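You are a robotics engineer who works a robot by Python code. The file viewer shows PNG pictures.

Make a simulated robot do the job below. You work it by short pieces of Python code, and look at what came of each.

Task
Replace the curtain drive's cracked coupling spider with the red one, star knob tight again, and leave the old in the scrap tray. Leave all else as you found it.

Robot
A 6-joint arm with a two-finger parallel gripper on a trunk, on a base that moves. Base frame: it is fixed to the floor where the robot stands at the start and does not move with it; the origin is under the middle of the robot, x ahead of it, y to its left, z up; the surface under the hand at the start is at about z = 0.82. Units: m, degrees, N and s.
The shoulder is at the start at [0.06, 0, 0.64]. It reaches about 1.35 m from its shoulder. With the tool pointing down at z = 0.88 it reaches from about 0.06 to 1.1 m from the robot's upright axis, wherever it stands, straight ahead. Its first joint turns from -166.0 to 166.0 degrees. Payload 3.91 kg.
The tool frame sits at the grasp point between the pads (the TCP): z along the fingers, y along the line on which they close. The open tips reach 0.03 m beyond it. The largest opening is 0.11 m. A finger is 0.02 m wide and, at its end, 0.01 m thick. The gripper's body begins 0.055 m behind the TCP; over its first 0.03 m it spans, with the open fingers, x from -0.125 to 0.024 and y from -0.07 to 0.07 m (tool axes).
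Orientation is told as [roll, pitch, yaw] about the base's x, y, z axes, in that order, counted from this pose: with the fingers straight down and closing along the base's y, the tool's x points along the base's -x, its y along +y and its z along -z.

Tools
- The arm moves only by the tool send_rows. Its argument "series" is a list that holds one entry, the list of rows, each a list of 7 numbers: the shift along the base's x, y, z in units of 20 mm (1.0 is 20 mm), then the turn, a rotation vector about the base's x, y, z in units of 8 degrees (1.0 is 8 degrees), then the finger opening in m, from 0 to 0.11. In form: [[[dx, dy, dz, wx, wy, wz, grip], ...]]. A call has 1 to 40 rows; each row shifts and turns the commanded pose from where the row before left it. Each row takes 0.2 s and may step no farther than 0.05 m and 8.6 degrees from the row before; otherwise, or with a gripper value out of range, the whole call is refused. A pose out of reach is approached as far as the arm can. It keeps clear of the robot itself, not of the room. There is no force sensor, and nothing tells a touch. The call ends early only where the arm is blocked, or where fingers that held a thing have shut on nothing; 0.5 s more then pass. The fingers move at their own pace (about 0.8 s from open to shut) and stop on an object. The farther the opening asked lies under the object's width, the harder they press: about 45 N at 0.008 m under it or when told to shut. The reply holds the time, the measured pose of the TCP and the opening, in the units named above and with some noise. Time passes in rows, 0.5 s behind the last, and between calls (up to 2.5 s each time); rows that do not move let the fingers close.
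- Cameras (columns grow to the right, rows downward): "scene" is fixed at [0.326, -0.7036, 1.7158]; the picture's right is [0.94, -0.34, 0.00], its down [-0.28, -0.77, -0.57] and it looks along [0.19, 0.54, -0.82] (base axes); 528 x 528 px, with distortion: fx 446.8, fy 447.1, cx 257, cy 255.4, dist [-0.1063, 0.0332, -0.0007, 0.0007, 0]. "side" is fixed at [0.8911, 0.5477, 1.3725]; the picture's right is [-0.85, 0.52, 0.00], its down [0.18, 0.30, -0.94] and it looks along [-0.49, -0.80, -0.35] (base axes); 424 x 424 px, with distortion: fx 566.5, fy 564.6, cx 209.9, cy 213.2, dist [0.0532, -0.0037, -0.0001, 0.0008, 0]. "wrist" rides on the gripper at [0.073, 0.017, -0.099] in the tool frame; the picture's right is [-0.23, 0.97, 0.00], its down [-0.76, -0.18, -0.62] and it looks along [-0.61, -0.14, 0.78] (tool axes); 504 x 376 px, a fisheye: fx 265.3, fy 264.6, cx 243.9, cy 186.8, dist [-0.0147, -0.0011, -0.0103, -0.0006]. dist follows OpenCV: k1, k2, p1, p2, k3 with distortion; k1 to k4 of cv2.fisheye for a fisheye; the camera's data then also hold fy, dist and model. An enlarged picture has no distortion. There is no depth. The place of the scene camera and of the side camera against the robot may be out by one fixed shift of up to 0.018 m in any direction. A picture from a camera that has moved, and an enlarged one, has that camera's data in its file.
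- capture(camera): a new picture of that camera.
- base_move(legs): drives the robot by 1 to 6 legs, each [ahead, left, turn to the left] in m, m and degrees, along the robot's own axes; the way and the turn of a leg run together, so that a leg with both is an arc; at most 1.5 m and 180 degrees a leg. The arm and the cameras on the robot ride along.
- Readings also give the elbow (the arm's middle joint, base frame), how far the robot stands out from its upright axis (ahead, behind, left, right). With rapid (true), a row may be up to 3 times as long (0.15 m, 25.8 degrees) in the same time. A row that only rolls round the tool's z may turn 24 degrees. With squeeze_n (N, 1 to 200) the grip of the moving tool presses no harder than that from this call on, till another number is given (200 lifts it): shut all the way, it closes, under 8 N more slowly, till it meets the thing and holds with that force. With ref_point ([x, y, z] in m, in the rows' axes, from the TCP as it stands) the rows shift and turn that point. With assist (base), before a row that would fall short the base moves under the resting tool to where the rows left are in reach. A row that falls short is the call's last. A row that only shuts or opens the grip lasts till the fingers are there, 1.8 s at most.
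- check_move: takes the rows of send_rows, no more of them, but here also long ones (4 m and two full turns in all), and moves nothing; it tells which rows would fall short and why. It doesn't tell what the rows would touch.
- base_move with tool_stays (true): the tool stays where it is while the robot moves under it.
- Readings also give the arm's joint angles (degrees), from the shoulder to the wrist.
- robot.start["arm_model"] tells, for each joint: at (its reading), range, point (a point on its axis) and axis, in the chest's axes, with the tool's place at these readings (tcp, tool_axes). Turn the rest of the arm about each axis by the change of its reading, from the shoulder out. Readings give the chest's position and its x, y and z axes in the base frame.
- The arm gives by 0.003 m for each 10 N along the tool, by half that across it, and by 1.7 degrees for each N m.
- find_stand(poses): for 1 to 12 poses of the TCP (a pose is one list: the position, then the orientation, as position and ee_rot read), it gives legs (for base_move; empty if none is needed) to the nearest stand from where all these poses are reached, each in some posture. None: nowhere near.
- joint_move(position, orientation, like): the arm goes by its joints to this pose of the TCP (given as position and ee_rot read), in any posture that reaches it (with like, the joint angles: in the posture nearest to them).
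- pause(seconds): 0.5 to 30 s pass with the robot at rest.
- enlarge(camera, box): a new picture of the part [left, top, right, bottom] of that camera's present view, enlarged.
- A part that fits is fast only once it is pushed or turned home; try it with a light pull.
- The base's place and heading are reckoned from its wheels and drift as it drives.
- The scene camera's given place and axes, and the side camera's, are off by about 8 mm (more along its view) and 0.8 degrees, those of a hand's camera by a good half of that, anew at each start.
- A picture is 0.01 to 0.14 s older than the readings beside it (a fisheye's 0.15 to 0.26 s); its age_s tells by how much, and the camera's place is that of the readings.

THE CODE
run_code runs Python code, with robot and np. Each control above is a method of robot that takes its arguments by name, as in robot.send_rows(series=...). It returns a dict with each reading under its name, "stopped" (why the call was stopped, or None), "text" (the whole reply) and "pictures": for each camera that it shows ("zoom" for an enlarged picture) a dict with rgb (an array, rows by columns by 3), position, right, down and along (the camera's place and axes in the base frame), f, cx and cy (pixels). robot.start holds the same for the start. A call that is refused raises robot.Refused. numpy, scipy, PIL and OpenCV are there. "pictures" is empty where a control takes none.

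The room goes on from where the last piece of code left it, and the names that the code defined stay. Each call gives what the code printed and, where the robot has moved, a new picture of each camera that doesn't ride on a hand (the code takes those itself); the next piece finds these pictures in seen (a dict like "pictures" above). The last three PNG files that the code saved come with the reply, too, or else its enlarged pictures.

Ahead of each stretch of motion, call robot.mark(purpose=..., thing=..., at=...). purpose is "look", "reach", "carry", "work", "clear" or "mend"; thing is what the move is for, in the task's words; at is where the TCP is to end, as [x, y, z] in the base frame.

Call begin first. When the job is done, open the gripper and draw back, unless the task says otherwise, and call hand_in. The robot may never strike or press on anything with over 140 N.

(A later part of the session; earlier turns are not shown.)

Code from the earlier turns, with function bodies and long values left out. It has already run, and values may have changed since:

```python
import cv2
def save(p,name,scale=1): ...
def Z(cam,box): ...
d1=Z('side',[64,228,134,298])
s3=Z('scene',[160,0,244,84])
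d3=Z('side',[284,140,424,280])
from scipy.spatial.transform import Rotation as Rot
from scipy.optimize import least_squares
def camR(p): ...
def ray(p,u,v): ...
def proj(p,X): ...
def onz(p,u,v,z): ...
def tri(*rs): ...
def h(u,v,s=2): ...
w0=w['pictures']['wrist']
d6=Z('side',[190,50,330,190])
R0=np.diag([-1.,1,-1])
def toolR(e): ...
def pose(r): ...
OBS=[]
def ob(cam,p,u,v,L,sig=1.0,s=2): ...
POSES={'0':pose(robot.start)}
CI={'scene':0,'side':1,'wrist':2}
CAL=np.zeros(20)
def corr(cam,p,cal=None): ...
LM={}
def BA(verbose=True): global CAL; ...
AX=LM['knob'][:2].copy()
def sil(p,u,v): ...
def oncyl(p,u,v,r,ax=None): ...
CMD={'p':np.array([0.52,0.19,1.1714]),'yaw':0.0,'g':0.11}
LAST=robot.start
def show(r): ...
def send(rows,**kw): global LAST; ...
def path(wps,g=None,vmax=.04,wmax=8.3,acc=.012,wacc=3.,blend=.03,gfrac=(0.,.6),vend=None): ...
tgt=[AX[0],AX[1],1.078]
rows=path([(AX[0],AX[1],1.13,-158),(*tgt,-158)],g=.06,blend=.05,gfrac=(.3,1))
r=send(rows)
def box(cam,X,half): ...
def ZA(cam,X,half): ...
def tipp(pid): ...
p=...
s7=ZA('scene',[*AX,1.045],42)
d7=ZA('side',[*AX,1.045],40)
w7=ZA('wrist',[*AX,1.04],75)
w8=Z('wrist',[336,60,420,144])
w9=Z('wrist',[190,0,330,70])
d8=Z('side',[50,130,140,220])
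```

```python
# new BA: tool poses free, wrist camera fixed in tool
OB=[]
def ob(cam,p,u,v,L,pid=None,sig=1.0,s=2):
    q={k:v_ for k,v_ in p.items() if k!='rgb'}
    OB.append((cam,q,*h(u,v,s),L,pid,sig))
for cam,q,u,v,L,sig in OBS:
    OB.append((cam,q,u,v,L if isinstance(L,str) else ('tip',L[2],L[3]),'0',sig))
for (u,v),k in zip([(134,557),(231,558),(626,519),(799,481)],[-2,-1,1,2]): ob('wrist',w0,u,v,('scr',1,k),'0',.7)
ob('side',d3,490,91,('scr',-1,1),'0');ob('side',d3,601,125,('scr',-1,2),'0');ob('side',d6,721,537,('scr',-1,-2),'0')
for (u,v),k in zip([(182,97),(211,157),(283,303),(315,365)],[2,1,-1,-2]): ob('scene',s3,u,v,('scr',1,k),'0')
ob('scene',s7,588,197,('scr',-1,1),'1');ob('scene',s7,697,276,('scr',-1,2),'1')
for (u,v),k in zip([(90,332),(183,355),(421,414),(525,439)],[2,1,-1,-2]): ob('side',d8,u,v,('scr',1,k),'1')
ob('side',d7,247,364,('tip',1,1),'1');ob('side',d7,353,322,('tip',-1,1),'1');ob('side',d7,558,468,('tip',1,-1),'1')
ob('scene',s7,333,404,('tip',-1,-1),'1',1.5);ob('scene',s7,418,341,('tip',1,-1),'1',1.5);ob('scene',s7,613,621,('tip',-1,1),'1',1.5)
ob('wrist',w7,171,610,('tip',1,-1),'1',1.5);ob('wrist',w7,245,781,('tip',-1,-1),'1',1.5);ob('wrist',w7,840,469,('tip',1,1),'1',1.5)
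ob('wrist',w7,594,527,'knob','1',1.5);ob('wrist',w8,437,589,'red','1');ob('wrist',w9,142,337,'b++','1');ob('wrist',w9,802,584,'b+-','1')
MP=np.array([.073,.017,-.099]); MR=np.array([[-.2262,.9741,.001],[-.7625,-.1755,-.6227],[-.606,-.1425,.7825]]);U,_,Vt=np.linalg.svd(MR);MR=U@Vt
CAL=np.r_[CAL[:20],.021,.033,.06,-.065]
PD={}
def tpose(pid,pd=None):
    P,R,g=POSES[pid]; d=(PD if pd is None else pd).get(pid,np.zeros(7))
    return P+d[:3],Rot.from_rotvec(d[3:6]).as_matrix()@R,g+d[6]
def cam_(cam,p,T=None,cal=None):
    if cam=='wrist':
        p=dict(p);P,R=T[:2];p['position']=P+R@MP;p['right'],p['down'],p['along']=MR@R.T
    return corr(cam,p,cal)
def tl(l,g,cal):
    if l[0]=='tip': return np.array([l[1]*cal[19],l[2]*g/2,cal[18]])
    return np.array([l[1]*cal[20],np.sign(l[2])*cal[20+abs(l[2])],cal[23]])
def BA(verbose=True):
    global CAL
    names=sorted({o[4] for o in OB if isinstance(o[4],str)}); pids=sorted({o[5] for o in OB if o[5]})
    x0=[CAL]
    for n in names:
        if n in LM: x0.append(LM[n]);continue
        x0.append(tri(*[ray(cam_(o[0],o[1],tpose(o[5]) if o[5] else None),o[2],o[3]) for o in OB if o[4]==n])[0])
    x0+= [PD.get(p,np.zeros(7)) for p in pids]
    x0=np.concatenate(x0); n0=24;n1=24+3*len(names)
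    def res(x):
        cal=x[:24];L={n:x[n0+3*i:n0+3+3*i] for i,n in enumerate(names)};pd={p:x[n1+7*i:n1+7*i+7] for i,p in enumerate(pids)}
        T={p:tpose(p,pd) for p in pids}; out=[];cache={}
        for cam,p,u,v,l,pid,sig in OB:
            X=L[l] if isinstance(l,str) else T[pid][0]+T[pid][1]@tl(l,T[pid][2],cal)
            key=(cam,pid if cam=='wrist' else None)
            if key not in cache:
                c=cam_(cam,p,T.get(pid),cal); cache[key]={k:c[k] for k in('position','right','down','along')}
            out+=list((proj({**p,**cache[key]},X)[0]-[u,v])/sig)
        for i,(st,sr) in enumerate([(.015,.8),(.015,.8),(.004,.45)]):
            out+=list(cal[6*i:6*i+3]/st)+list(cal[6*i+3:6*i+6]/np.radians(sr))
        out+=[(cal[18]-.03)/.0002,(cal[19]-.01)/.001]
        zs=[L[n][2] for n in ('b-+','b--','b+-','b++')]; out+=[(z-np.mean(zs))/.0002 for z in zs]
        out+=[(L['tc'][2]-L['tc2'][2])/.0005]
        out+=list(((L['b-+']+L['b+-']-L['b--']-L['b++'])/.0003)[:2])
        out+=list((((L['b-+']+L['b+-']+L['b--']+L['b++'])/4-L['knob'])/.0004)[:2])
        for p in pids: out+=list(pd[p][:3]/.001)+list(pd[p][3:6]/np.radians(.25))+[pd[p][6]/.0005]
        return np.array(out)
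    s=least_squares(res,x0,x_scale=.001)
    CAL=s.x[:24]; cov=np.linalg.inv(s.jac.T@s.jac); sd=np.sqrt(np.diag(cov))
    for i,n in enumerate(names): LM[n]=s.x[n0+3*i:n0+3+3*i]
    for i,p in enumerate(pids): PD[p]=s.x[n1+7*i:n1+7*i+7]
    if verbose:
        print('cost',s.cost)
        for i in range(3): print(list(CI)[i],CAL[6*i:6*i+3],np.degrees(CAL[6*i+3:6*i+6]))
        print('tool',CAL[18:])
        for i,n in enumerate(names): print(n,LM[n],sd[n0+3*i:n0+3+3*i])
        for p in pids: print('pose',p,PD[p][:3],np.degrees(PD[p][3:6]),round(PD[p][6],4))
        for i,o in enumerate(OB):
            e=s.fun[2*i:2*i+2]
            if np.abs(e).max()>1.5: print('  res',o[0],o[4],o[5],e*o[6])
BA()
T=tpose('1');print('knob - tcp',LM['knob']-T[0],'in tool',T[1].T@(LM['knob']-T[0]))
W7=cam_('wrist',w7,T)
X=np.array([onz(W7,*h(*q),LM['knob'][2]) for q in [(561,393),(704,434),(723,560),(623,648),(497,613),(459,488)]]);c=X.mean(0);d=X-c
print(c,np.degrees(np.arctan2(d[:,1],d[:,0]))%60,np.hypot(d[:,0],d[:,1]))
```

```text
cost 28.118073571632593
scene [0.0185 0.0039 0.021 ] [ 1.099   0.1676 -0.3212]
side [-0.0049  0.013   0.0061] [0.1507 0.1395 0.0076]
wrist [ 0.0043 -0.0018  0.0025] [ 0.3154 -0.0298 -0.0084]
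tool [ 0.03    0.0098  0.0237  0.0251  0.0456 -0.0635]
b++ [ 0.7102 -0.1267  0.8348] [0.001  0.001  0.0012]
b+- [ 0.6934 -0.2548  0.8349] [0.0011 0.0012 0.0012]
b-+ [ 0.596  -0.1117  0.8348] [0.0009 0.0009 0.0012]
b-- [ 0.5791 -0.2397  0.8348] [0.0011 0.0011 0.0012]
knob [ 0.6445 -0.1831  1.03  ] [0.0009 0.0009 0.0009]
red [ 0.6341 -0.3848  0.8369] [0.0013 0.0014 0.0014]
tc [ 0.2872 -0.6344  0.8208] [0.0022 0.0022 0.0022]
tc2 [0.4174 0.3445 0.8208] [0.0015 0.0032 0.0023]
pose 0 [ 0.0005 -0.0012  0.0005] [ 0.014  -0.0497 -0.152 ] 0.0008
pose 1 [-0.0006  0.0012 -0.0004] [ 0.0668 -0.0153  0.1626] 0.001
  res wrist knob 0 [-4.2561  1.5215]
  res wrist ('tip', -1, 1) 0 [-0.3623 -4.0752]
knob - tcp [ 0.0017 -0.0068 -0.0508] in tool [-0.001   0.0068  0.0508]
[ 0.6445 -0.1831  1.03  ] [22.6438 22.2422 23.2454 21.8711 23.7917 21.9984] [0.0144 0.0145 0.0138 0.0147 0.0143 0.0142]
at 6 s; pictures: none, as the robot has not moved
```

```python
CMD['p']=T[0].copy(); AX=LM['knob'][:2].copy()
robot.mark(purpose='reach',thing='star knob',at=[float(AX[0]),float(AX[1]),1.04])
rows=path([(*AX,1.064,-157.6),(*AX,1.040,-157.6)],blend=.012,vmax=.02,acc=.006)
r=send(rows)
POSES['2']=pose(r)
s9=ZA('scene',[*AX,1.045],42);d9=ZA('side',[*AX,1.06],50);w10=ZA('wrist',[*AX,1.03],90)
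save(s9,'a.png',2);save(d9,'b.png',2);save(w10,'c.png',2)
def pred(pid,lst,extra=()):
    T=tpose(pid)
    for cam,p in lst:
        c=cam_(cam,p,T); o={}
        for l in [('tip',a,b) for a in(-1,1) for b in(-1,1)]+[('scr',a,b) for a in(-1,1) for b in(-2,-1,1,2)]+list(extra):
            X=LM[l] if isinstance(l,str) else T[0]+T[1]@tl(l,T[2],CAL)
            uv=proj(c,X)[0]*2+.5
            if 0<uv.min() and uv.max()<2*p['rgb'].shape[1]: o[l]=tuple(int(round(x)) for x in uv)
        print(cam,o)
pred('2',[('scene',s9),('side',d9),('wrist',w10)],['knob'])
```

```text
{'t': 7.4, 'position': [0.6439, -0.1869, 1.0402], 'ee_rot': [0.0, -0.1, -157.9], 'gripper_width': 0.0594, 'joint angles': [17.7, 1.4, 0.0, 91.7, 0.0, 86.8, 140.1], 'stopped': None} CMD {'p': array([ 0.6445, -0.1831,  1.04  ]), 'yaw': np.float64(-157.6), 'g': np.float64(0.06)}
scene {('tip', -1, -1): (349, 634), ('tip', -1, 1): (614, 844), ('tip', 1, -1): (433, 573), ('tip', 1, 1): (698, 780), ('scr', -1, -2): (251, 204), ('scr', -1, -1): (349, 278), ('scr', -1, 1): (595, 464), ('scr', -1, 2): (700, 543), ('scr', 1, -2): (474, 55), ('scr', 1, -1): (571, 125), ('scr', 1, 1): (818, 304), ('scr', 1, 2): (923, 379), 'knob': (528, 606)}
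side {('tip', -1, -1): (607, 714), ('tip', -1, 1): (371, 630), ('tip', 1, -1): (523, 754), ('tip', 1, 1): (286, 666), ('scr', -1, -2): (703, 194), ('scr', -1, -1): (614, 170), ('scr', -1, 1): (408, 115), ('scr', -1, 2): (328, 94), ('scr', 1, -2): (491, 272), ('scr', 1, -1): (401, 246), ('scr', 1, 1): (193, 186), ('scr', 1, 2): (112, 163), 'knob': (441, 593)}
wrist {('tip', -1, -1): (337, 557), ('tip', -1, 1): (844, 458), ('tip', 1, -1): (274, 413), ('tip', 1, 1): (823, 297), 'knob': (520, 530)}
at 7 s; pictures: scene, side, a.png, b.png, c.png
```

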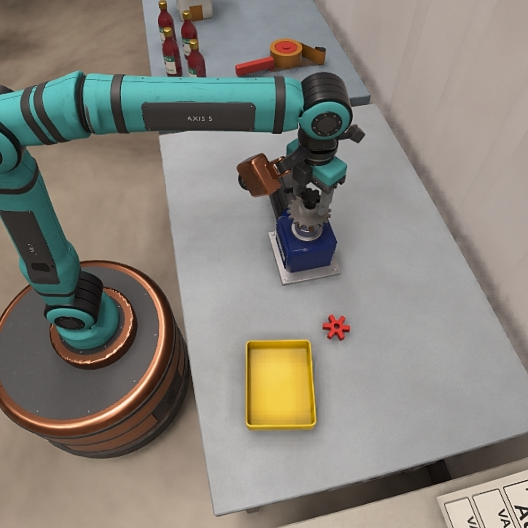

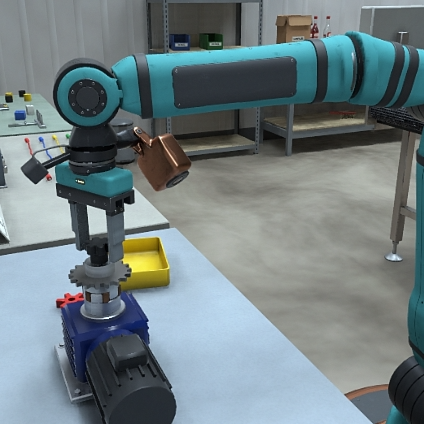

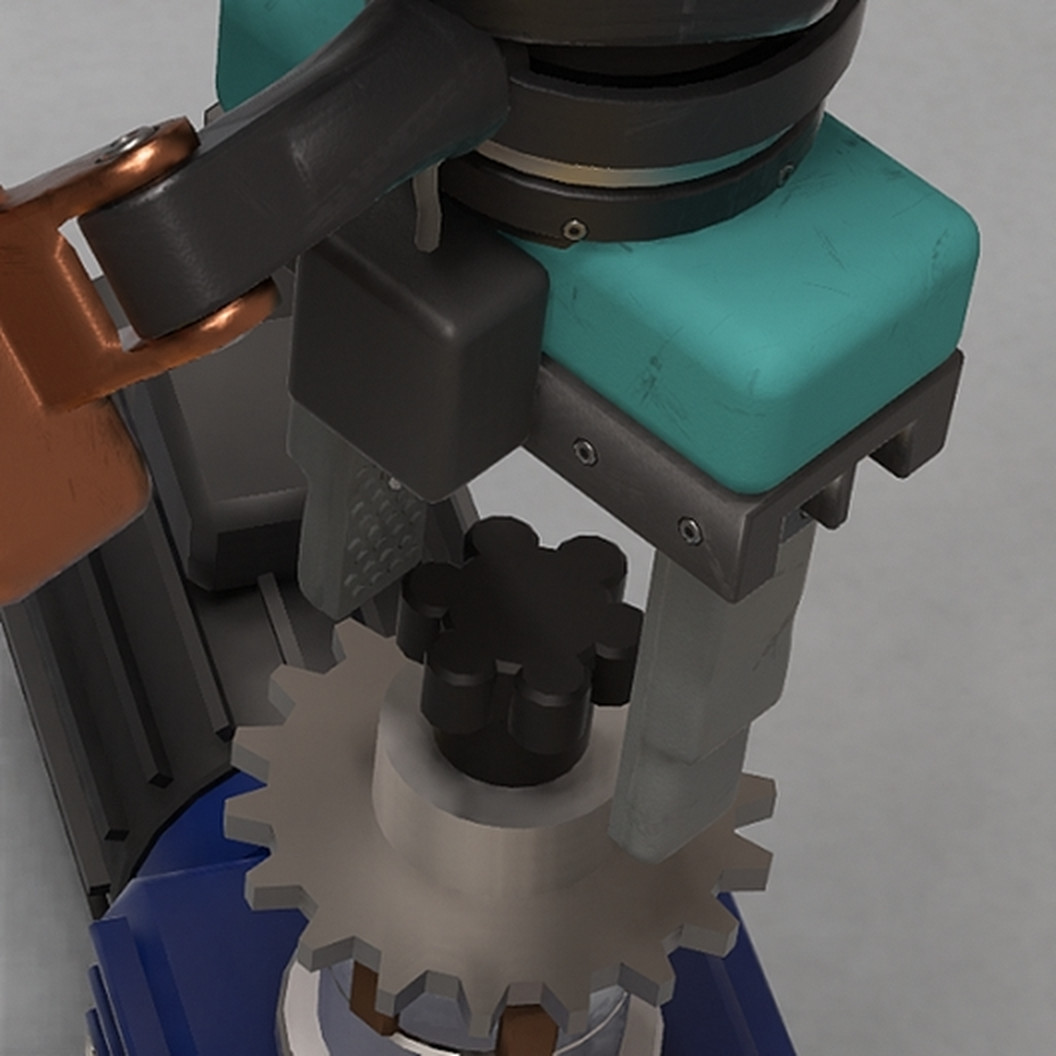

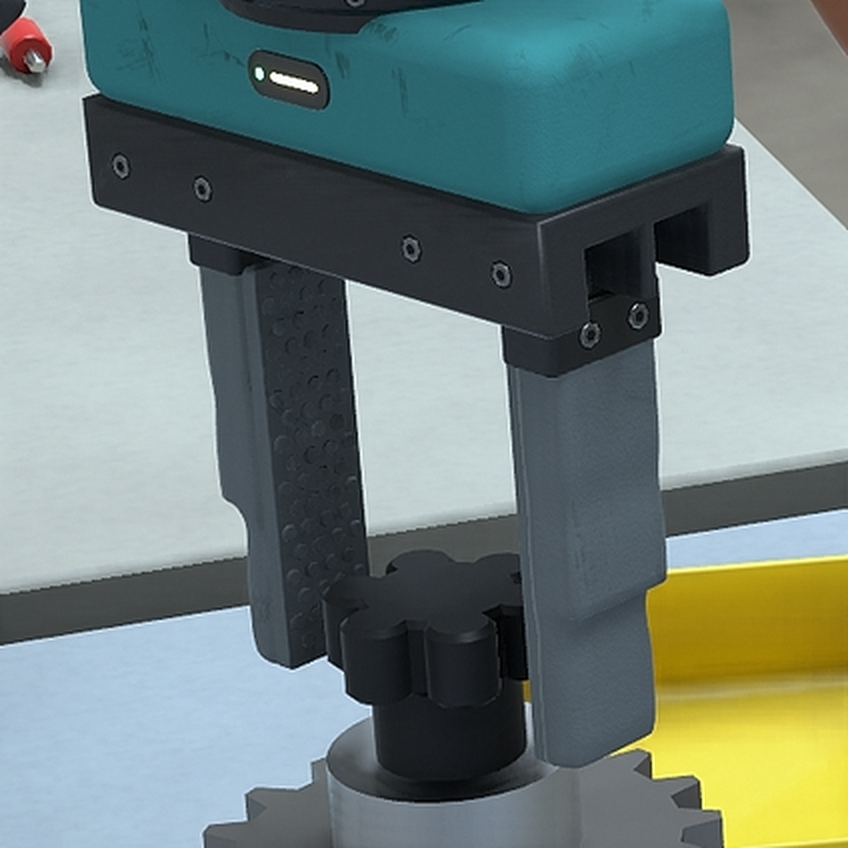

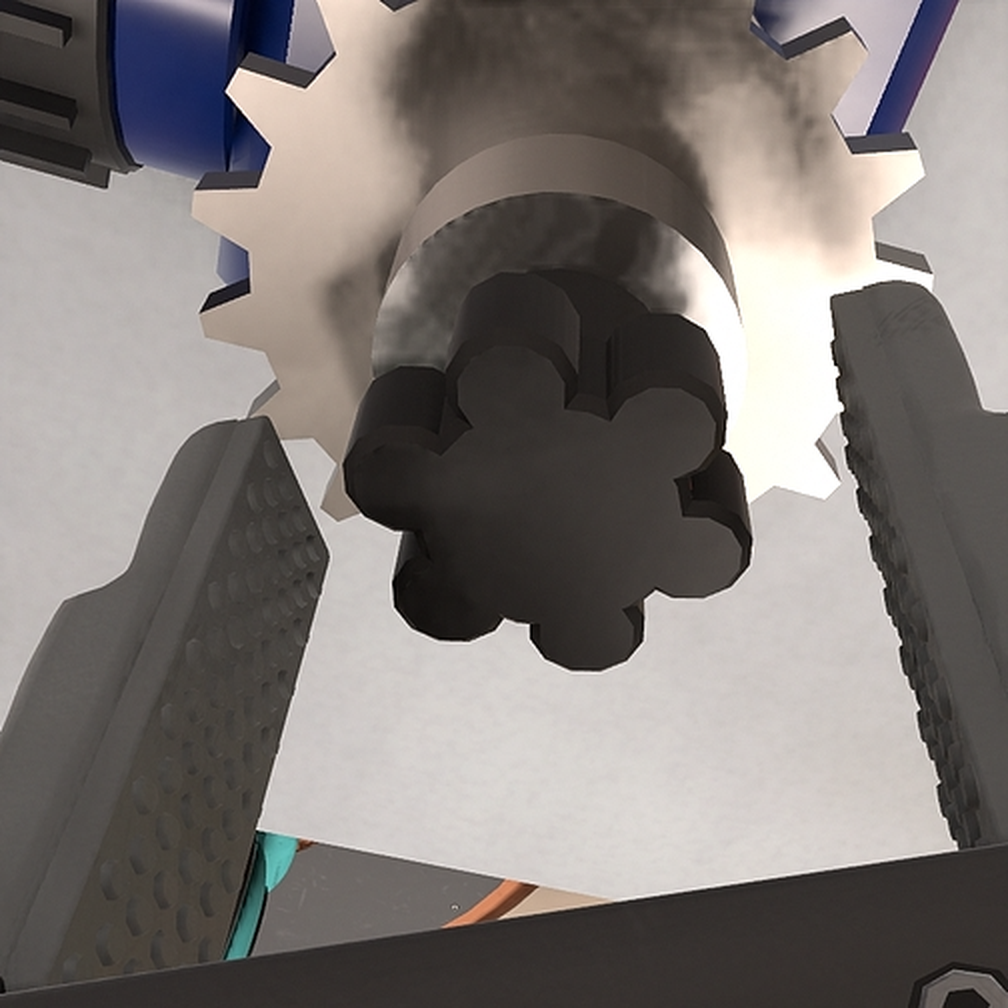

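```python
ob('scene',s9,585,452,('scr',-1,1),'2');ob('scene',s9,690,531,('scr',-1,2),'2')
ob('scene',s9,339,622,('tip',-1,-1),'2',1.5);ob('scene',s9,606,832,('tip',-1,1),'2',1.5)
for (u,v),k in zip([(121,166),(203,188),(410,248),(501,274)],[2,1,-1,-2]): ob('side',d9,u,v,('scr',1,k),'2')
ob('side',d9,292,669,('tip',1,1),'2');ob('side',d9,535,758,('tip',1,-1),'2')
ob('wrist',w10,549,529,'knob','2',2)
BA()
T=tpose('2');print(T[0],'knob - tcp',LM['knob']-T[0],'in tool',T[1].T@(LM['knob']-T[0]))
def wtcp(p):
    R=camR(p).T@MR; return p['position']-R@MP, Rot.from_matrix(R@R0).as_euler('xyz',degrees=True)
print(wtcp(w0),wtcp(w7),wtcp(w10))
print(r['text'])
```

```text
cost 31.855664357347806
scene [0.0183 0.0044 0.019 ] [ 1.1333  0.1387 -0.353 ]
side [-0.0059  0.0131  0.0054] [ 0.135   0.1032 -0.0133]
wrist [ 0.0043 -0.0018  0.0023] [ 0.2977 -0.025  -0.0161]
tool [ 0.03    0.0098  0.0237  0.0251  0.0457 -0.0637]
b++ [ 0.7106 -0.1278  0.8343] [0.0008 0.0008 0.001 ]
b+- [ 0.6936 -0.2561  0.8344] [0.0009 0.0009 0.001 ]
b-+ [ 0.5961 -0.1128  0.8344] [0.0008 0.0007 0.001 ]
b-- [ 0.5791 -0.241   0.8344] [0.0009 0.0009 0.001 ]
knob [ 0.6447 -0.1843  1.0299] [0.0007 0.0007 0.0007]
red [ 0.6341 -0.3864  0.8365] [0.001  0.0011 0.0011]
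tc [ 0.2864 -0.6362  0.8205] [0.0019 0.0018 0.002 ]
tc2 [0.4175 0.3439 0.8205] [0.0014 0.003  0.002 ]
pose 0 [ 0.0007 -0.0016  0.0005] [-0.0116 -0.0548 -0.1796] 0.0009
pose 1 [-0.0004  0.0002 -0.0004] [ 0.0423 -0.0073  0.1313] 0.0011
pose 2 [-0.0004  0.0014  0.0001] [ 0.0426 -0.0338  0.106 ] 0.0004
  res wrist knob 0 [-4.45    1.5826]
  res wrist ('tip', -1, 1) 0 [-0.3674 -4.2116]
[ 0.6435 -0.1855  1.0403] knob - tcp [ 0.0012  0.0012 -0.0104] in tool [ 0.0016 -0.0006  0.0104]
(array([0.5193, 0.1898, 1.1723]), array([ 0.0344, -0.0529, -0.042 ])) (array([ 0.6413, -0.1776,  1.0814]), array([  -0.0111,   -0.1369, -157.8552])) (array([ 0.6435, -0.1865,  1.0398]), array([   0.0341,   -0.162 , -157.7963]))
t: 7.4
position: [0.6439, -0.1869, 1.0402]
ee_rot: [0.0, -0.1, -157.9]
gripper_width: 0.0594
joint angles: [17.7, 1.4, 0.0, 91.7, 0.0, 86.8, 140.1]
elbow: [0.1208, -0.0189, 1.2324]
joints allow a turn about the tool's z of: [30.0, -310.0]
robot x, y, heading: [-0.0024, 0.0006, 0.0]
stands out: [0.743, 0.305, 0.305, 0.305]
chest position: [0.0617, -0.0, 0.6396]
chest axes: [[1.0, 0.0, -0.0031], [0.0, 1.0, 0.0007], [0.0031, -0.0007, 1.0]]
at 7 s; pictures: none, as the robot has not moved
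```

```python
AX=LM['knob'][:2].copy()
CMD['p']=np.array([0.6437,-0.1852,1.0403])
robot.mark(purpose='reach',thing='star knob',at=[float(AX[0]),float(AX[1]),1.04])
r=send([[.05,.045,0,0,0,0,.045],[0,0,0,0,0,0,0.0]])
wa=Z('wrist',box('wrist',[*AX,1.03],90))
robot.mark(purpose='work',thing='star knob',at=[float(AX[0]),float(AX[1]),1.041])
def turn(angles,dz=0,g=None):
    a=np.array(angles,float); g=CMD['g'] if g is None else g
    return [[0,0,dz*x/a.sum()/.02,0,0,x/8,g] for x in a]
r=send(turn([3,5,8,12,16,16],dz=.0003))
POSES['3']=pose(r)
s9=ZA('scene',[*AX,1.02],42);d9=ZA('side',[*AX,1.04],62);w10=ZA('wrist',[*AX,1.03],90)
save(wa,'a.png',2);save(d9,'b.png',2);save(w10,'c.png',2)
pred('3',[('side',d9),('wrist',w10)],['knob'])
```

```text
{'t': 8.3, 'position': [0.6448, -0.1851, 1.0405], 'ee_rot': [0.0, -0.1, -157.9], 'gripper_width': 0.0361, 'joint angles': [17.6, 1.4, 0.0, 91.7, 0.0, 86.8, 140.2], 'stopped': None} CMD {'p': array([ 0.6447, -0.1843,  1.0403]), 'yaw': np.float64(-157.6), 'g': np.float64(0.0)}
{'t': 10.0, 'position': [0.6445, -0.1862, 1.0406], 'ee_rot': [-0.1, -0.2, -97.7], 'gripper_width': 0.0361, 'joint angles': [17.5, 1.5, 0.0, 91.6, -0.2, 86.8, 80.2], 'stopped': None} CMD {'p': array([ 0.6447, -0.1843,  1.0406]), 'yaw': np.float64(-97.6), 'g': np.float64(0.0)}
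side {('tip', -1, -1): (506, 520), ('tip', -1, 1): (341, 547), ('tip', 1, -1): (529, 554), ('tip', 1, 1): (361, 583), ('scr', -1, -2): (589, 78), ('scr', -1, -1): (494, 90), ('scr', -1, 1): (258, 120), ('scr', -1, 2): (158, 132), ('scr', 1, -2): (650, 143), ('scr', 1, -1): (551, 156), ('scr', 1, 1): (304, 189), ('scr', 1, 2): (198, 203), 'knob': (431, 472)}
wrist {('tip', -1, -1): (407, 532), ('tip', -1, 1): (716, 472), ('tip', 1, -1): (351, 384), ('tip', 1, 1): (685, 314), ('scr', 1, 1): (939, 1003), 'knob': (528, 515)}
at 10 s; pictures: scene, side, a.png, b.png, c.png
```

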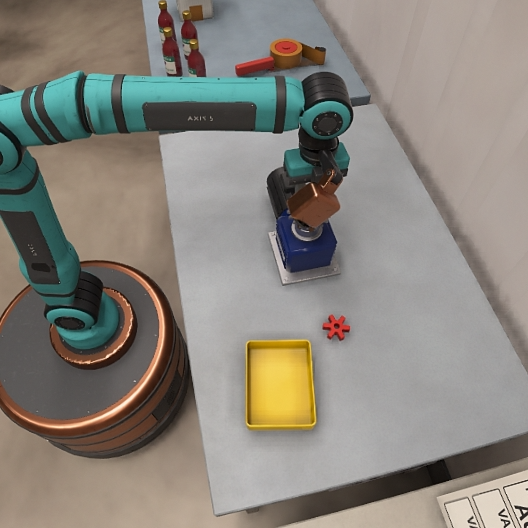

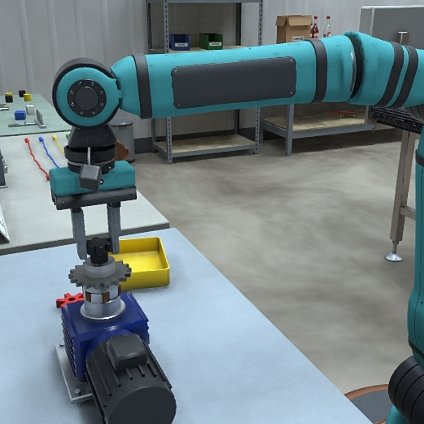

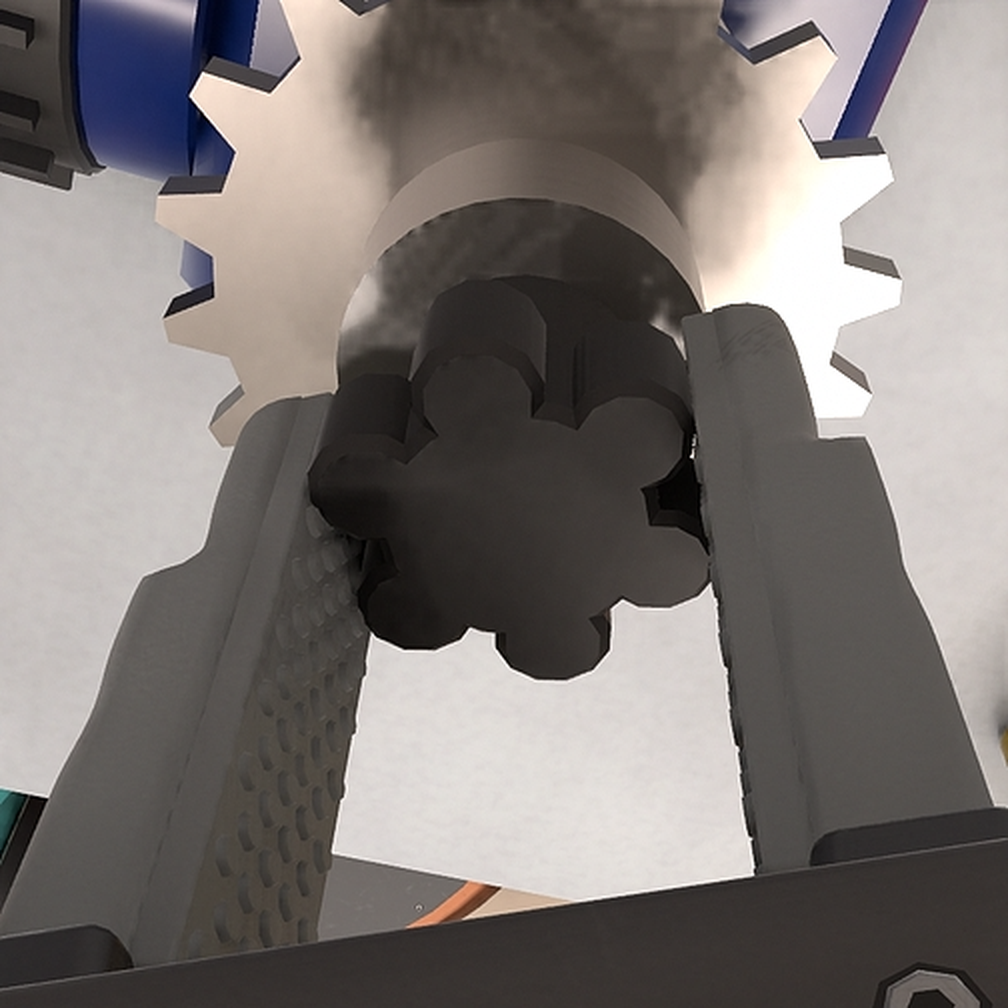

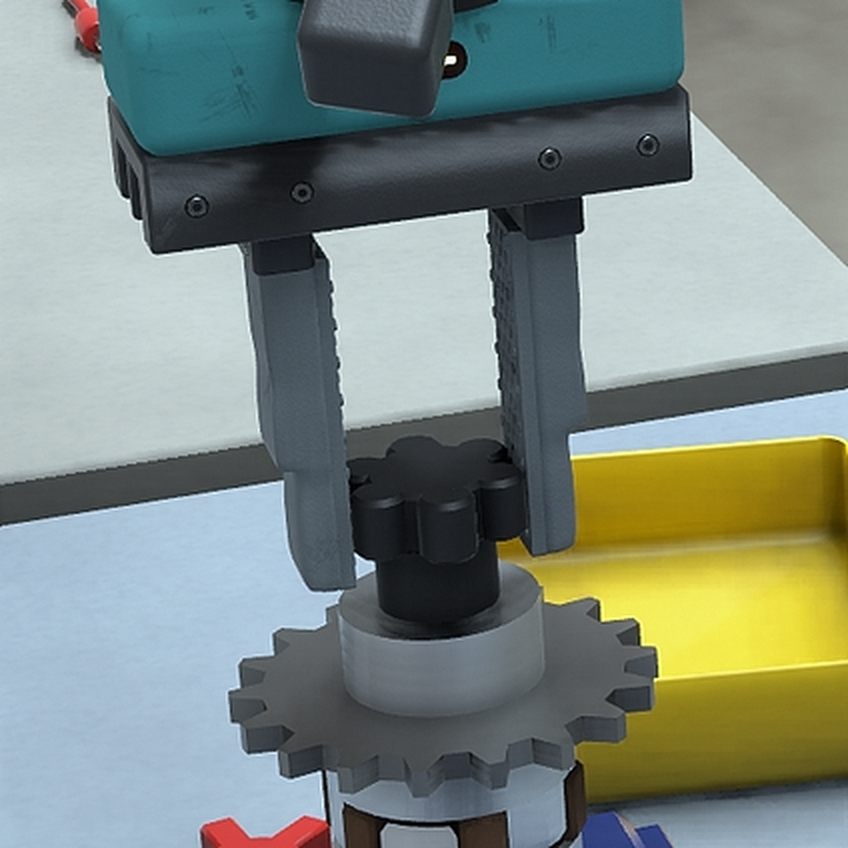

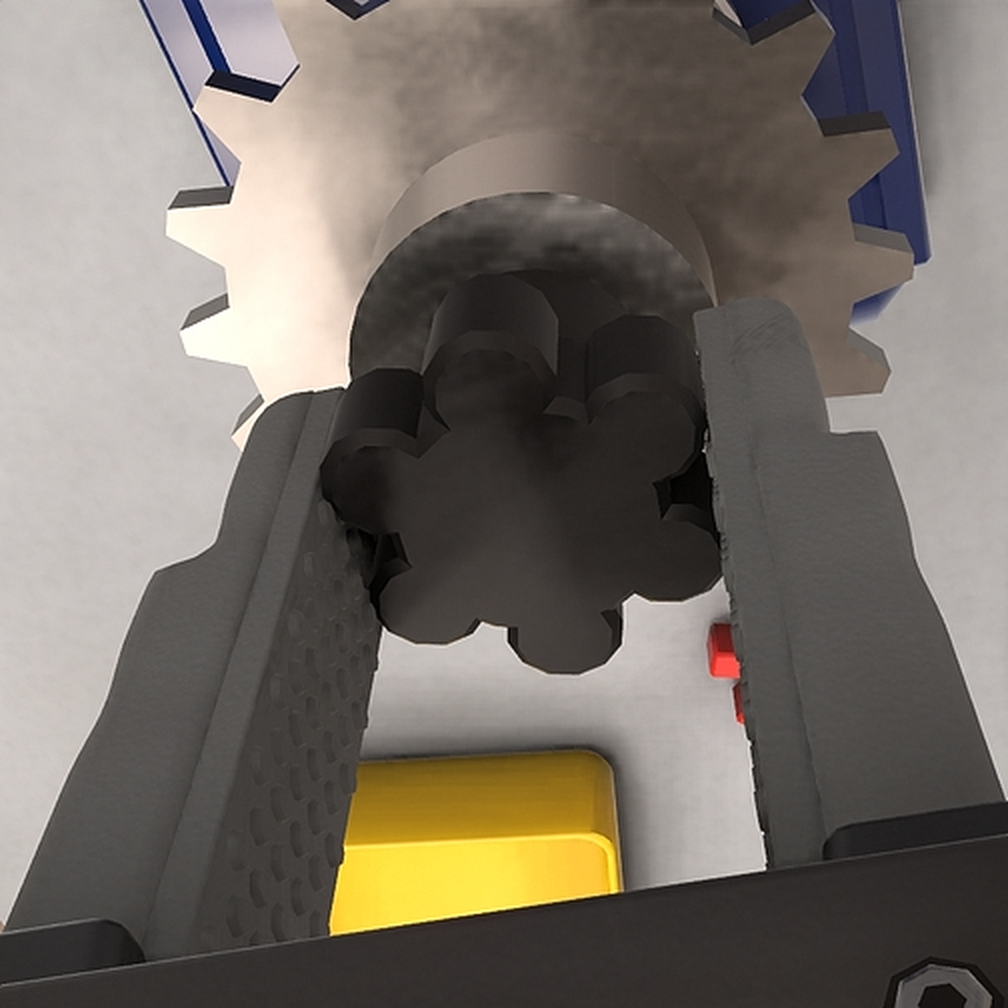

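```python
KB=[64,228,134,298]
def shift(a,b,roi,search=60):
    x0,y0,x1,y1=roi
    A=cv2.cvtColor(a['rgb'],cv2.COLOR_RGB2GRAY).astype(np.float32);B=cv2.cvtColor(b['rgb'],cv2.COLOR_RGB2GRAY).astype(np.float32)
    t=A[y0:y1,x0:x1]; X0=max(x0-10,0);Y0=max(y0-search,0)
    m=cv2.matchTemplate(B[Y0:y1+search,X0:x1+10],t,cv2.TM_CCOEFF_NORMED)
    _,mx,_,(x,y)=cv2.minMaxLoc(m)
    f=lambda l,c,r_: .5*(l-r_)/(l-2*c+r_)
    try: return round(float(x+f(*m[y,x-1:x+2])+X0-x0),2),round(float(y+f(*m[y-1:y+2,x])+Y0-y0),2),round(mx,3)
    except Exception: return x+X0-x0,y+Y0-y0,mx
k1=Z('side',KB)
print('knob',shift(d1,k1,(140,95,255,170)),'sprocket',shift(d1,k1,(30,280,400,380),20))
save(k1,'a.png',2)
```

```text
knob (0.1, -0.74, 0.844) sprocket (-0.02, -0.2, 0.924)
at 10 s; pictures: a.png
```

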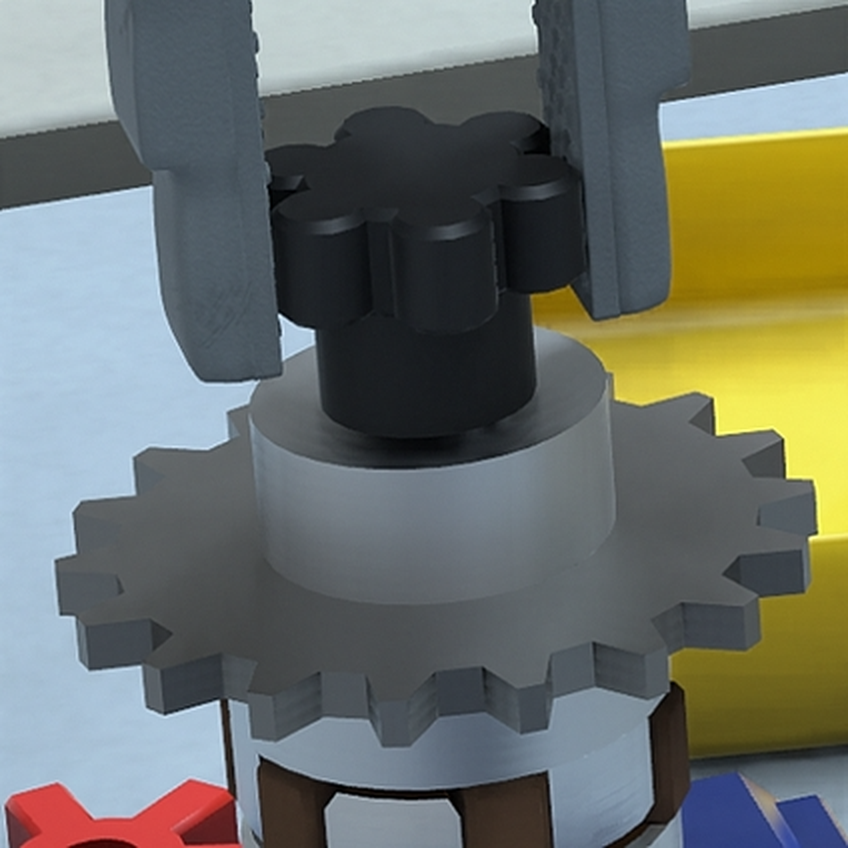

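```python
robot.mark(purpose='work',thing='star knob',at=[float(AX[0]),float(AX[1]),1.043])
rows=turn([12,22,23.5,23.5,23.5,23.5,23.5,23.5,23.5,23.5,18],dz=.0025)
print(np.array(rows)[:,5].sum()*8)
r=send(rows)
POSES['4']=pose(r)
k2=Z('side',KB)
print('knob',shift(d1,k2,(140,95,255,170)),'sprocket',shift(d1,k2,(30,280,400,380),20))
s10=ZA('scene',[*AX,1.05],42);d10=ZA('side',[*AX,1.04],62);w11=ZA('wrist',[*AX,1.03],90)
save(k2,'a.png',2);save(s10,'b.png',2);save(w11,'c.png',2)
pred('4',[('scene',s10),('side',k2),('wrist',w11)],['knob'])
print(r['text'])
```

```text
240.0
{'t': 12.7, 'position': [0.6446, -0.1841, 1.042], 'ee_rot': [-0.1, -0.1, 142.5], 'gripper_width': 0.0361, 'joint angles': [17.6, 1.4, 0.0, 91.6, 0.2, 86.9, -160.1], 'stopped': None} CMD {'p': array([ 0.6447, -0.1843,  1.0431]), 'yaw': np.float64(142.4), 'g': np.float64(0.0)}
knob (-1.98, 41.1, 0.365) sprocket (-0.0, -0.16, 0.986)
scene {('tip', -1, -1): (471, 598), ('tip', -1, 1): (417, 760), ('tip', 1, -1): (588, 625), ('tip', 1, 1): (536, 788), ('scr', -1, -2): (482, 36), ('scr', -1, -1): (449, 128), ('scr', -1, 1): (366, 360), ('scr', -1, 2): (330, 460), ('scr', 1, -2): (786, 101), ('scr', 1, -1): (757, 194), ('scr', 1, 1): (683, 431), ('scr', 1, 2): (651, 533), 'knob': (515, 619)}
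side {('tip', -1, -1): (461, 373), ('tip', -1, 1): (545, 249), ('tip', 1, -1): (300, 366), ('tip', 1, 1): (390, 242), 'knob': (413, 170)}
wrist {('tip', -1, -1): (388, 519), ('tip', -1, 1): (698, 459), ('tip', 1, -1): (332, 371), ('tip', 1, 1): (667, 300), ('scr', 1, 1): (922, 992), 'knob': (516, 508)}
t: 12.7
position: [0.6446, -0.1841, 1.042]
ee_rot: [-0.1, -0.1, 142.5]
gripper_width: 0.0361
joint angles: [17.6, 1.4, 0.0, 91.6, 0.2, 86.9, -160.1]
elbow: [0.1179, -0.0168, 1.2306]
joints allow a turn about the tool's z of: [330.0, -10.0]
robot x, y, heading: [-0.0025, 0.0006, 0.0]
stands out: [0.716, 0.305, 0.305, 0.305]
chest position: [0.0614, -0.0, 0.6396]
chest axes: [[1.0, 0.0, -0.0028], [0.0001, 1.0, 0.0006], [0.0028, -0.0006, 1.0]]
at 13 s; pictures: scene, side, a.png, b.png, c.png
```

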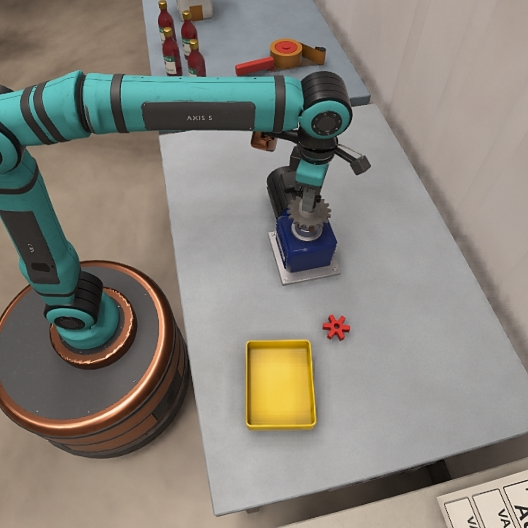

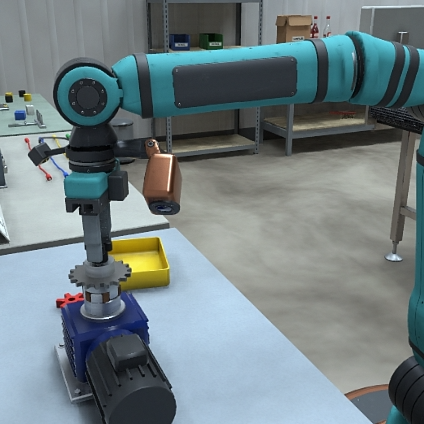

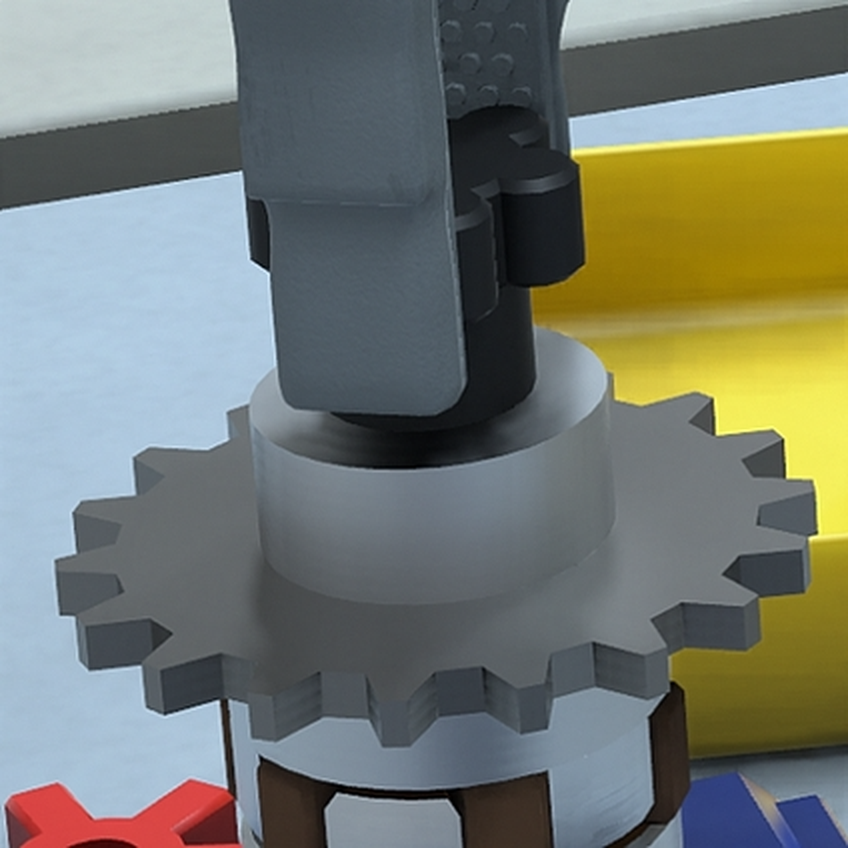

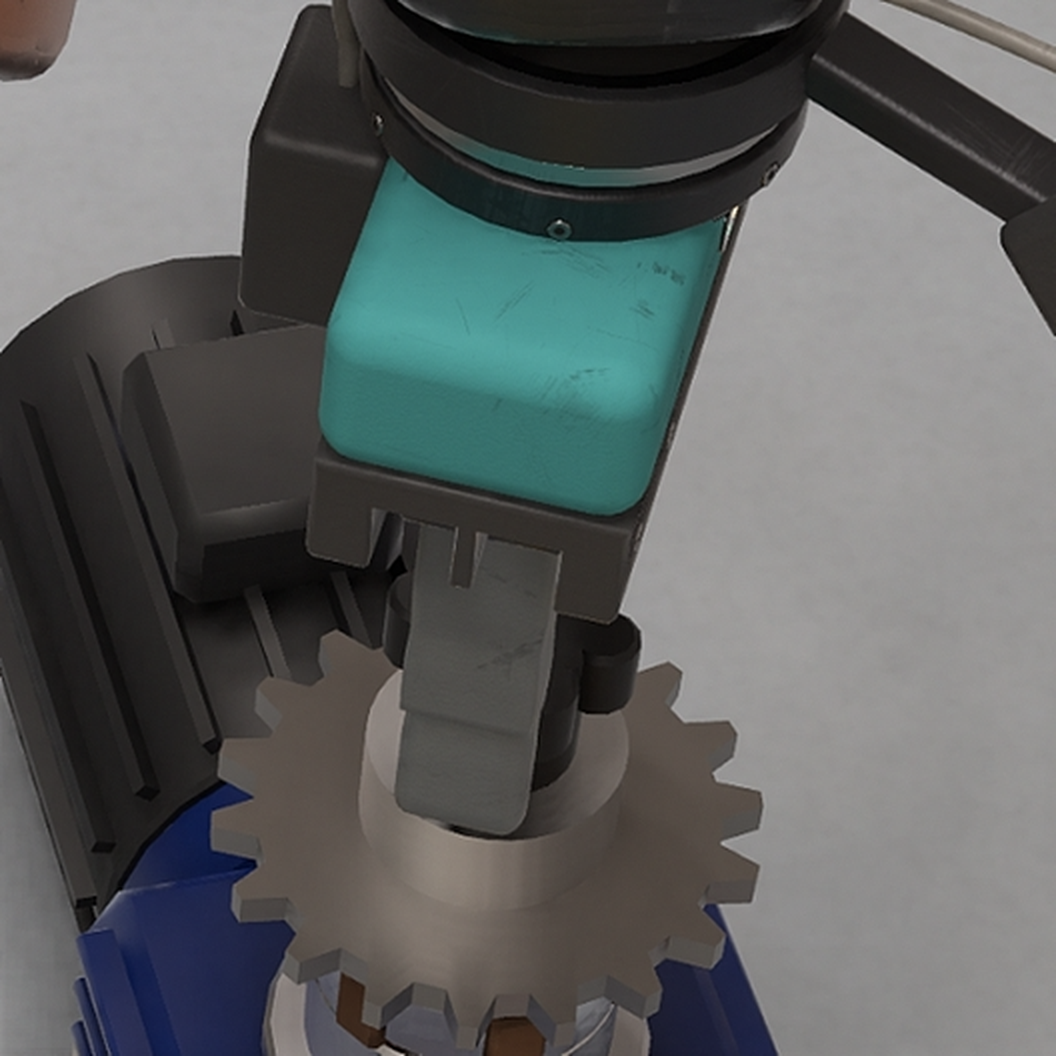

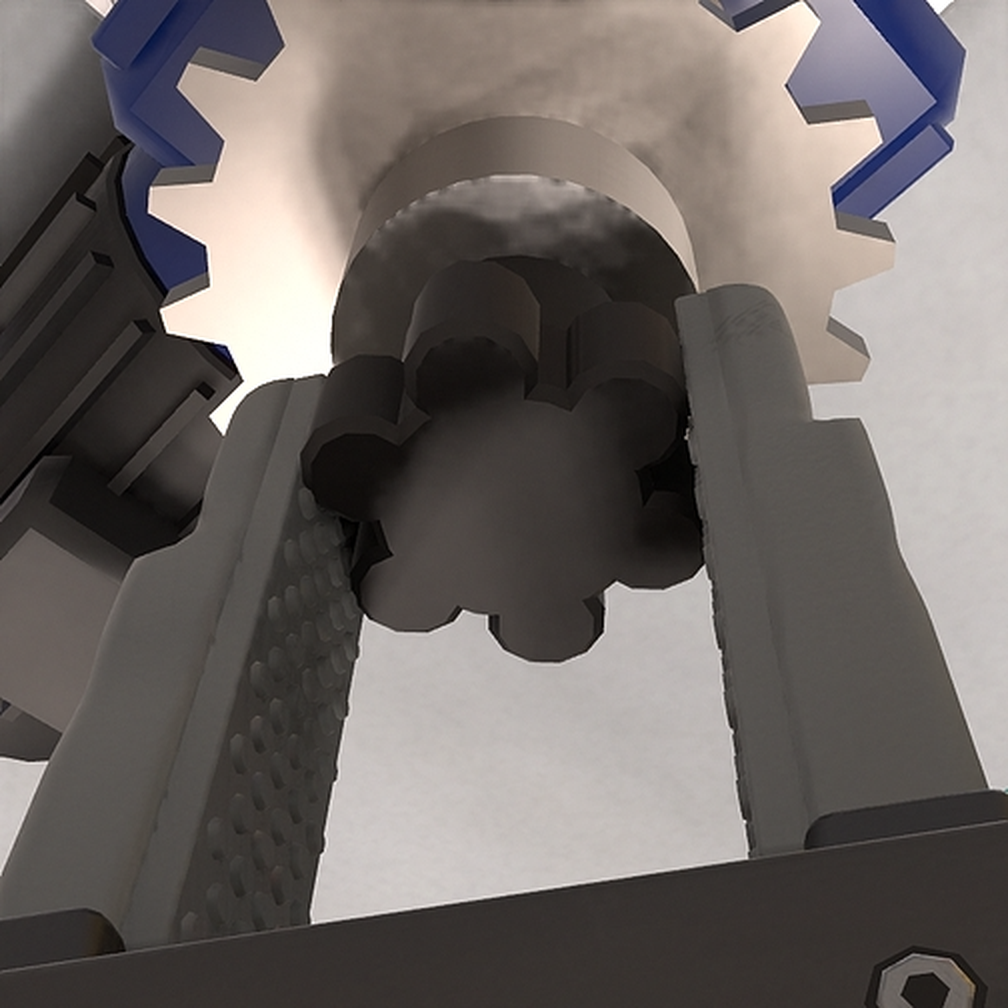

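```python
RL=(256,82,298,152)
def rise():
    k=Z('side',KB); s=shift(d1,k,RL,60); print('knob shift px',s,'rise mm',round(-s[1]/3.85,2),'sprocket',shift(d1,k,(30,280,400,380),20)); return k
rise()
ST=[8,18]+[23.6]*10+[21,12,5]; ST=np.array(ST)*300/sum(ST); print(ST)
def stroke(back_dz,up_dz):
    robot.mark(purpose='reach',thing='star knob',at=[float(AX[0]),float(AX[1]),float(CMD['p'][2]+back_dz)])
    r=send([[0,0,0,0,0,0,.054]]+turn(-ST,dz=back_dz,g=.054)+[[0,0,0,0,0,0,0]])
    if r['stopped'] or not .035<r['gripper_width']<.0375: return r
    robot.mark(purpose='work',thing='star knob',at=[float(AX[0]),float(AX[1]),float(CMD['p'][2]+up_dz)])
    return send(turn(ST,dz=up_dz,g=0))
r=stroke(-.0018,.003)
k3=rise()
w11=ZA('wrist',[*AX,1.03],90)
save(k3,'a.png',2);save(w11,'c.png',2)
```

```text
knob shift px (-0.27, -4.01, 0.949) rise mm 1.04 sprocket (-0.0, -0.17, 0.987)
[ 8.  18.  23.6 23.6 23.6 23.6 23.6 23.6 23.6 23.6 23.6 23.6 21.  12.   5. ]
{'t': 17.5, 'position': [0.6453, -0.1837, 1.0402], 'ee_rot': [0.2, 0.0, -157.6], 'gripper_width': 0.0361, 'joint angles': [17.4, 1.4, 0.0, 91.7, -0.1, 86.6, 140.2], 'stopped': None} CMD {'p': array([ 0.6447, -0.1843,  1.0413]), 'yaw': np.float64(-157.6), 'g': np.float64(0.0)}
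{'t': 20.9, 'position': [0.6459, -0.1853, 1.0423], 'ee_rot': [0.2, 0.1, 142.5], 'gripper_width': 0.0361, 'joint angles': [17.5, 1.4, 0.0, 91.5, -0.2, 86.9, -159.9], 'stopped': None} CMD {'p': array([ 0.6447, -0.1843,  1.0443]), 'yaw': np.float64(142.4), 'g': np.float64(0.0)}
knob shift px (-0.55, -7.72, 0.927) rise mm 2.01 sprocket (0.0, -0.16, 0.987)
at 21 s; pictures: scene, side, a.png, c.png
```

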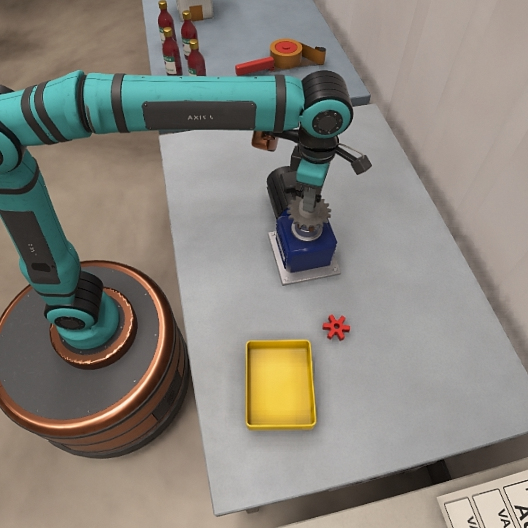

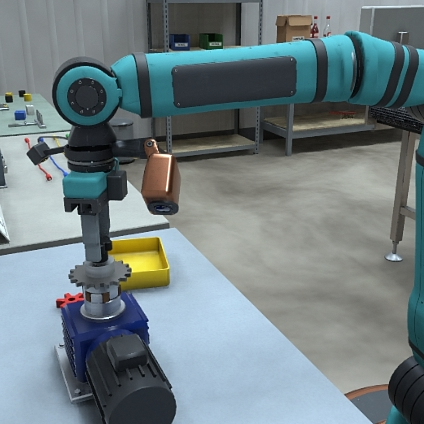

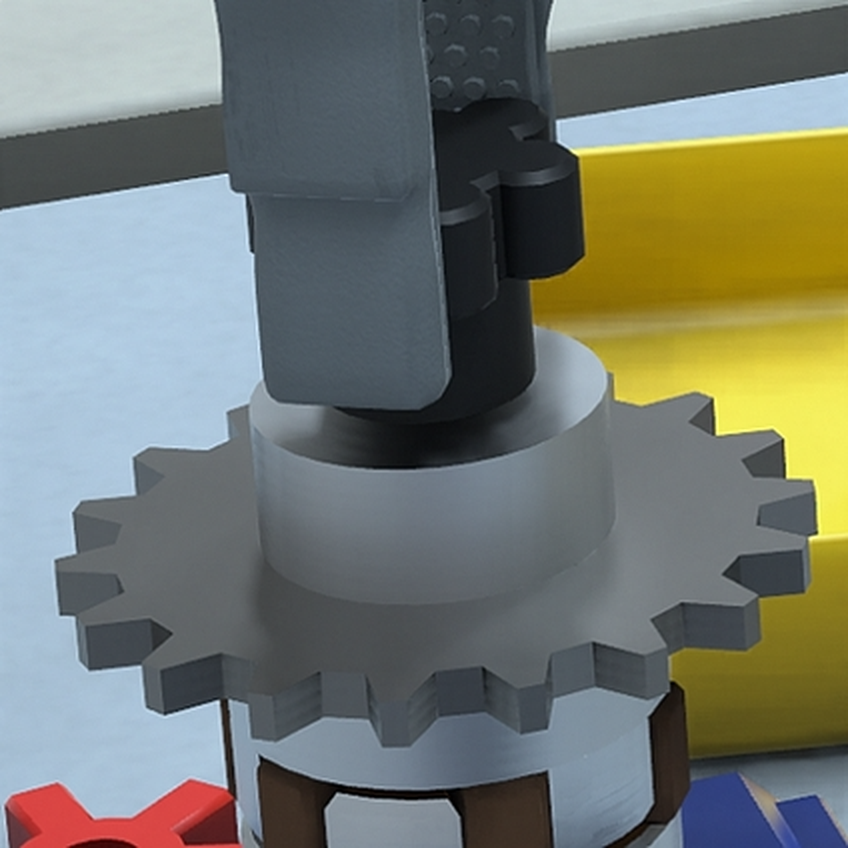

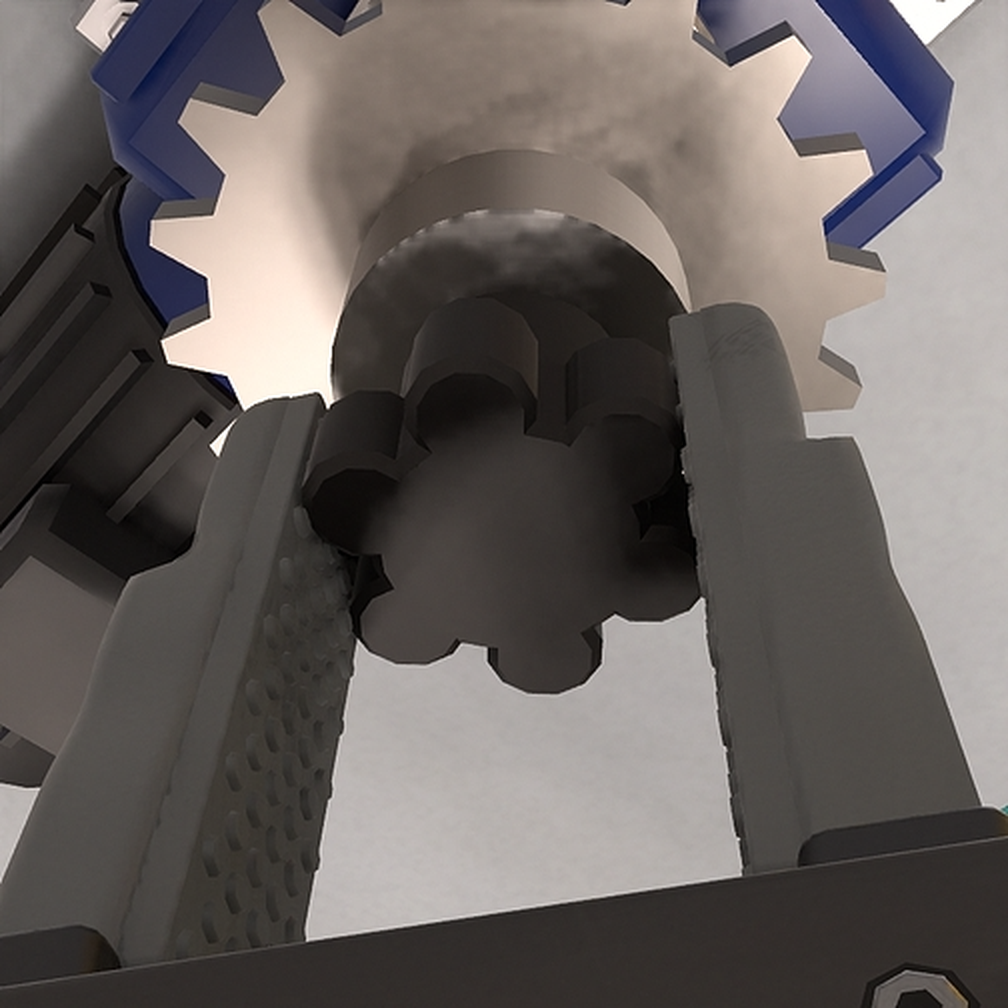

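```python
def stroke(back_dz,up_dz,dxy=(0,0)):
    robot.mark(purpose='reach',thing='star knob',at=[float(AX[0]),float(AX[1]),float(CMD['p'][2]+back_dz)])
    b=turn(-ST,dz=back_dz,g=.054); b[0][0]=dxy[0]/.02; b[0][1]=dxy[1]/.02
    r=send([[0,0,0,0,0,0,.054]]+b+[[0,0,0,0,0,0,0]])
    if r['stopped'] or not .035<r['gripper_width']<.0375: return r
    robot.mark(purpose='work',thing='star knob',at=[float(AX[0]),float(AX[1]),float(CMD['p'][2]+up_dz)])
    return send(turn(ST,dz=up_dz,g=0))
r=stroke(-.0018,.0035,(-.0006,0))
k3=rise()
WB=[150,100,330,280]
w11=Z('wrist',WB)
save(k3,'a.png',2);save(w11,'c.png',2)
```

```text
{'t': 25.7, 'position': [0.6449, -0.1856, 1.0412], 'ee_rot': [0.1, -0.2, -157.6], 'gripper_width': 0.0361, 'joint angles': [17.4, 1.4, 0.0, 91.5, -0.2, 87.0, 140.1], 'stopped': None} CMD {'p': array([ 0.6441, -0.1843,  1.0425]), 'yaw': np.float64(-157.6), 'g': np.float64(0.0)}
{'t': 29.2, 'position': [0.6457, -0.1839, 1.0435], 'ee_rot': [0.1, -0.1, 142.8], 'gripper_width': 0.0361, 'joint angles': [17.5, 1.4, 0.0, 91.4, 0.0, 87.2, -160.1], 'stopped': None} CMD {'p': array([ 0.6441, -0.1843,  1.046 ]), 'yaw': np.float64(142.4), 'g': np.float64(0.0)}
knob shift px (-0.79, -11.83, 0.93) rise mm 3.07 sprocket (0.0, -0.16, 0.987)
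at 29 s; pictures: scene, side, a.png, c.png
```

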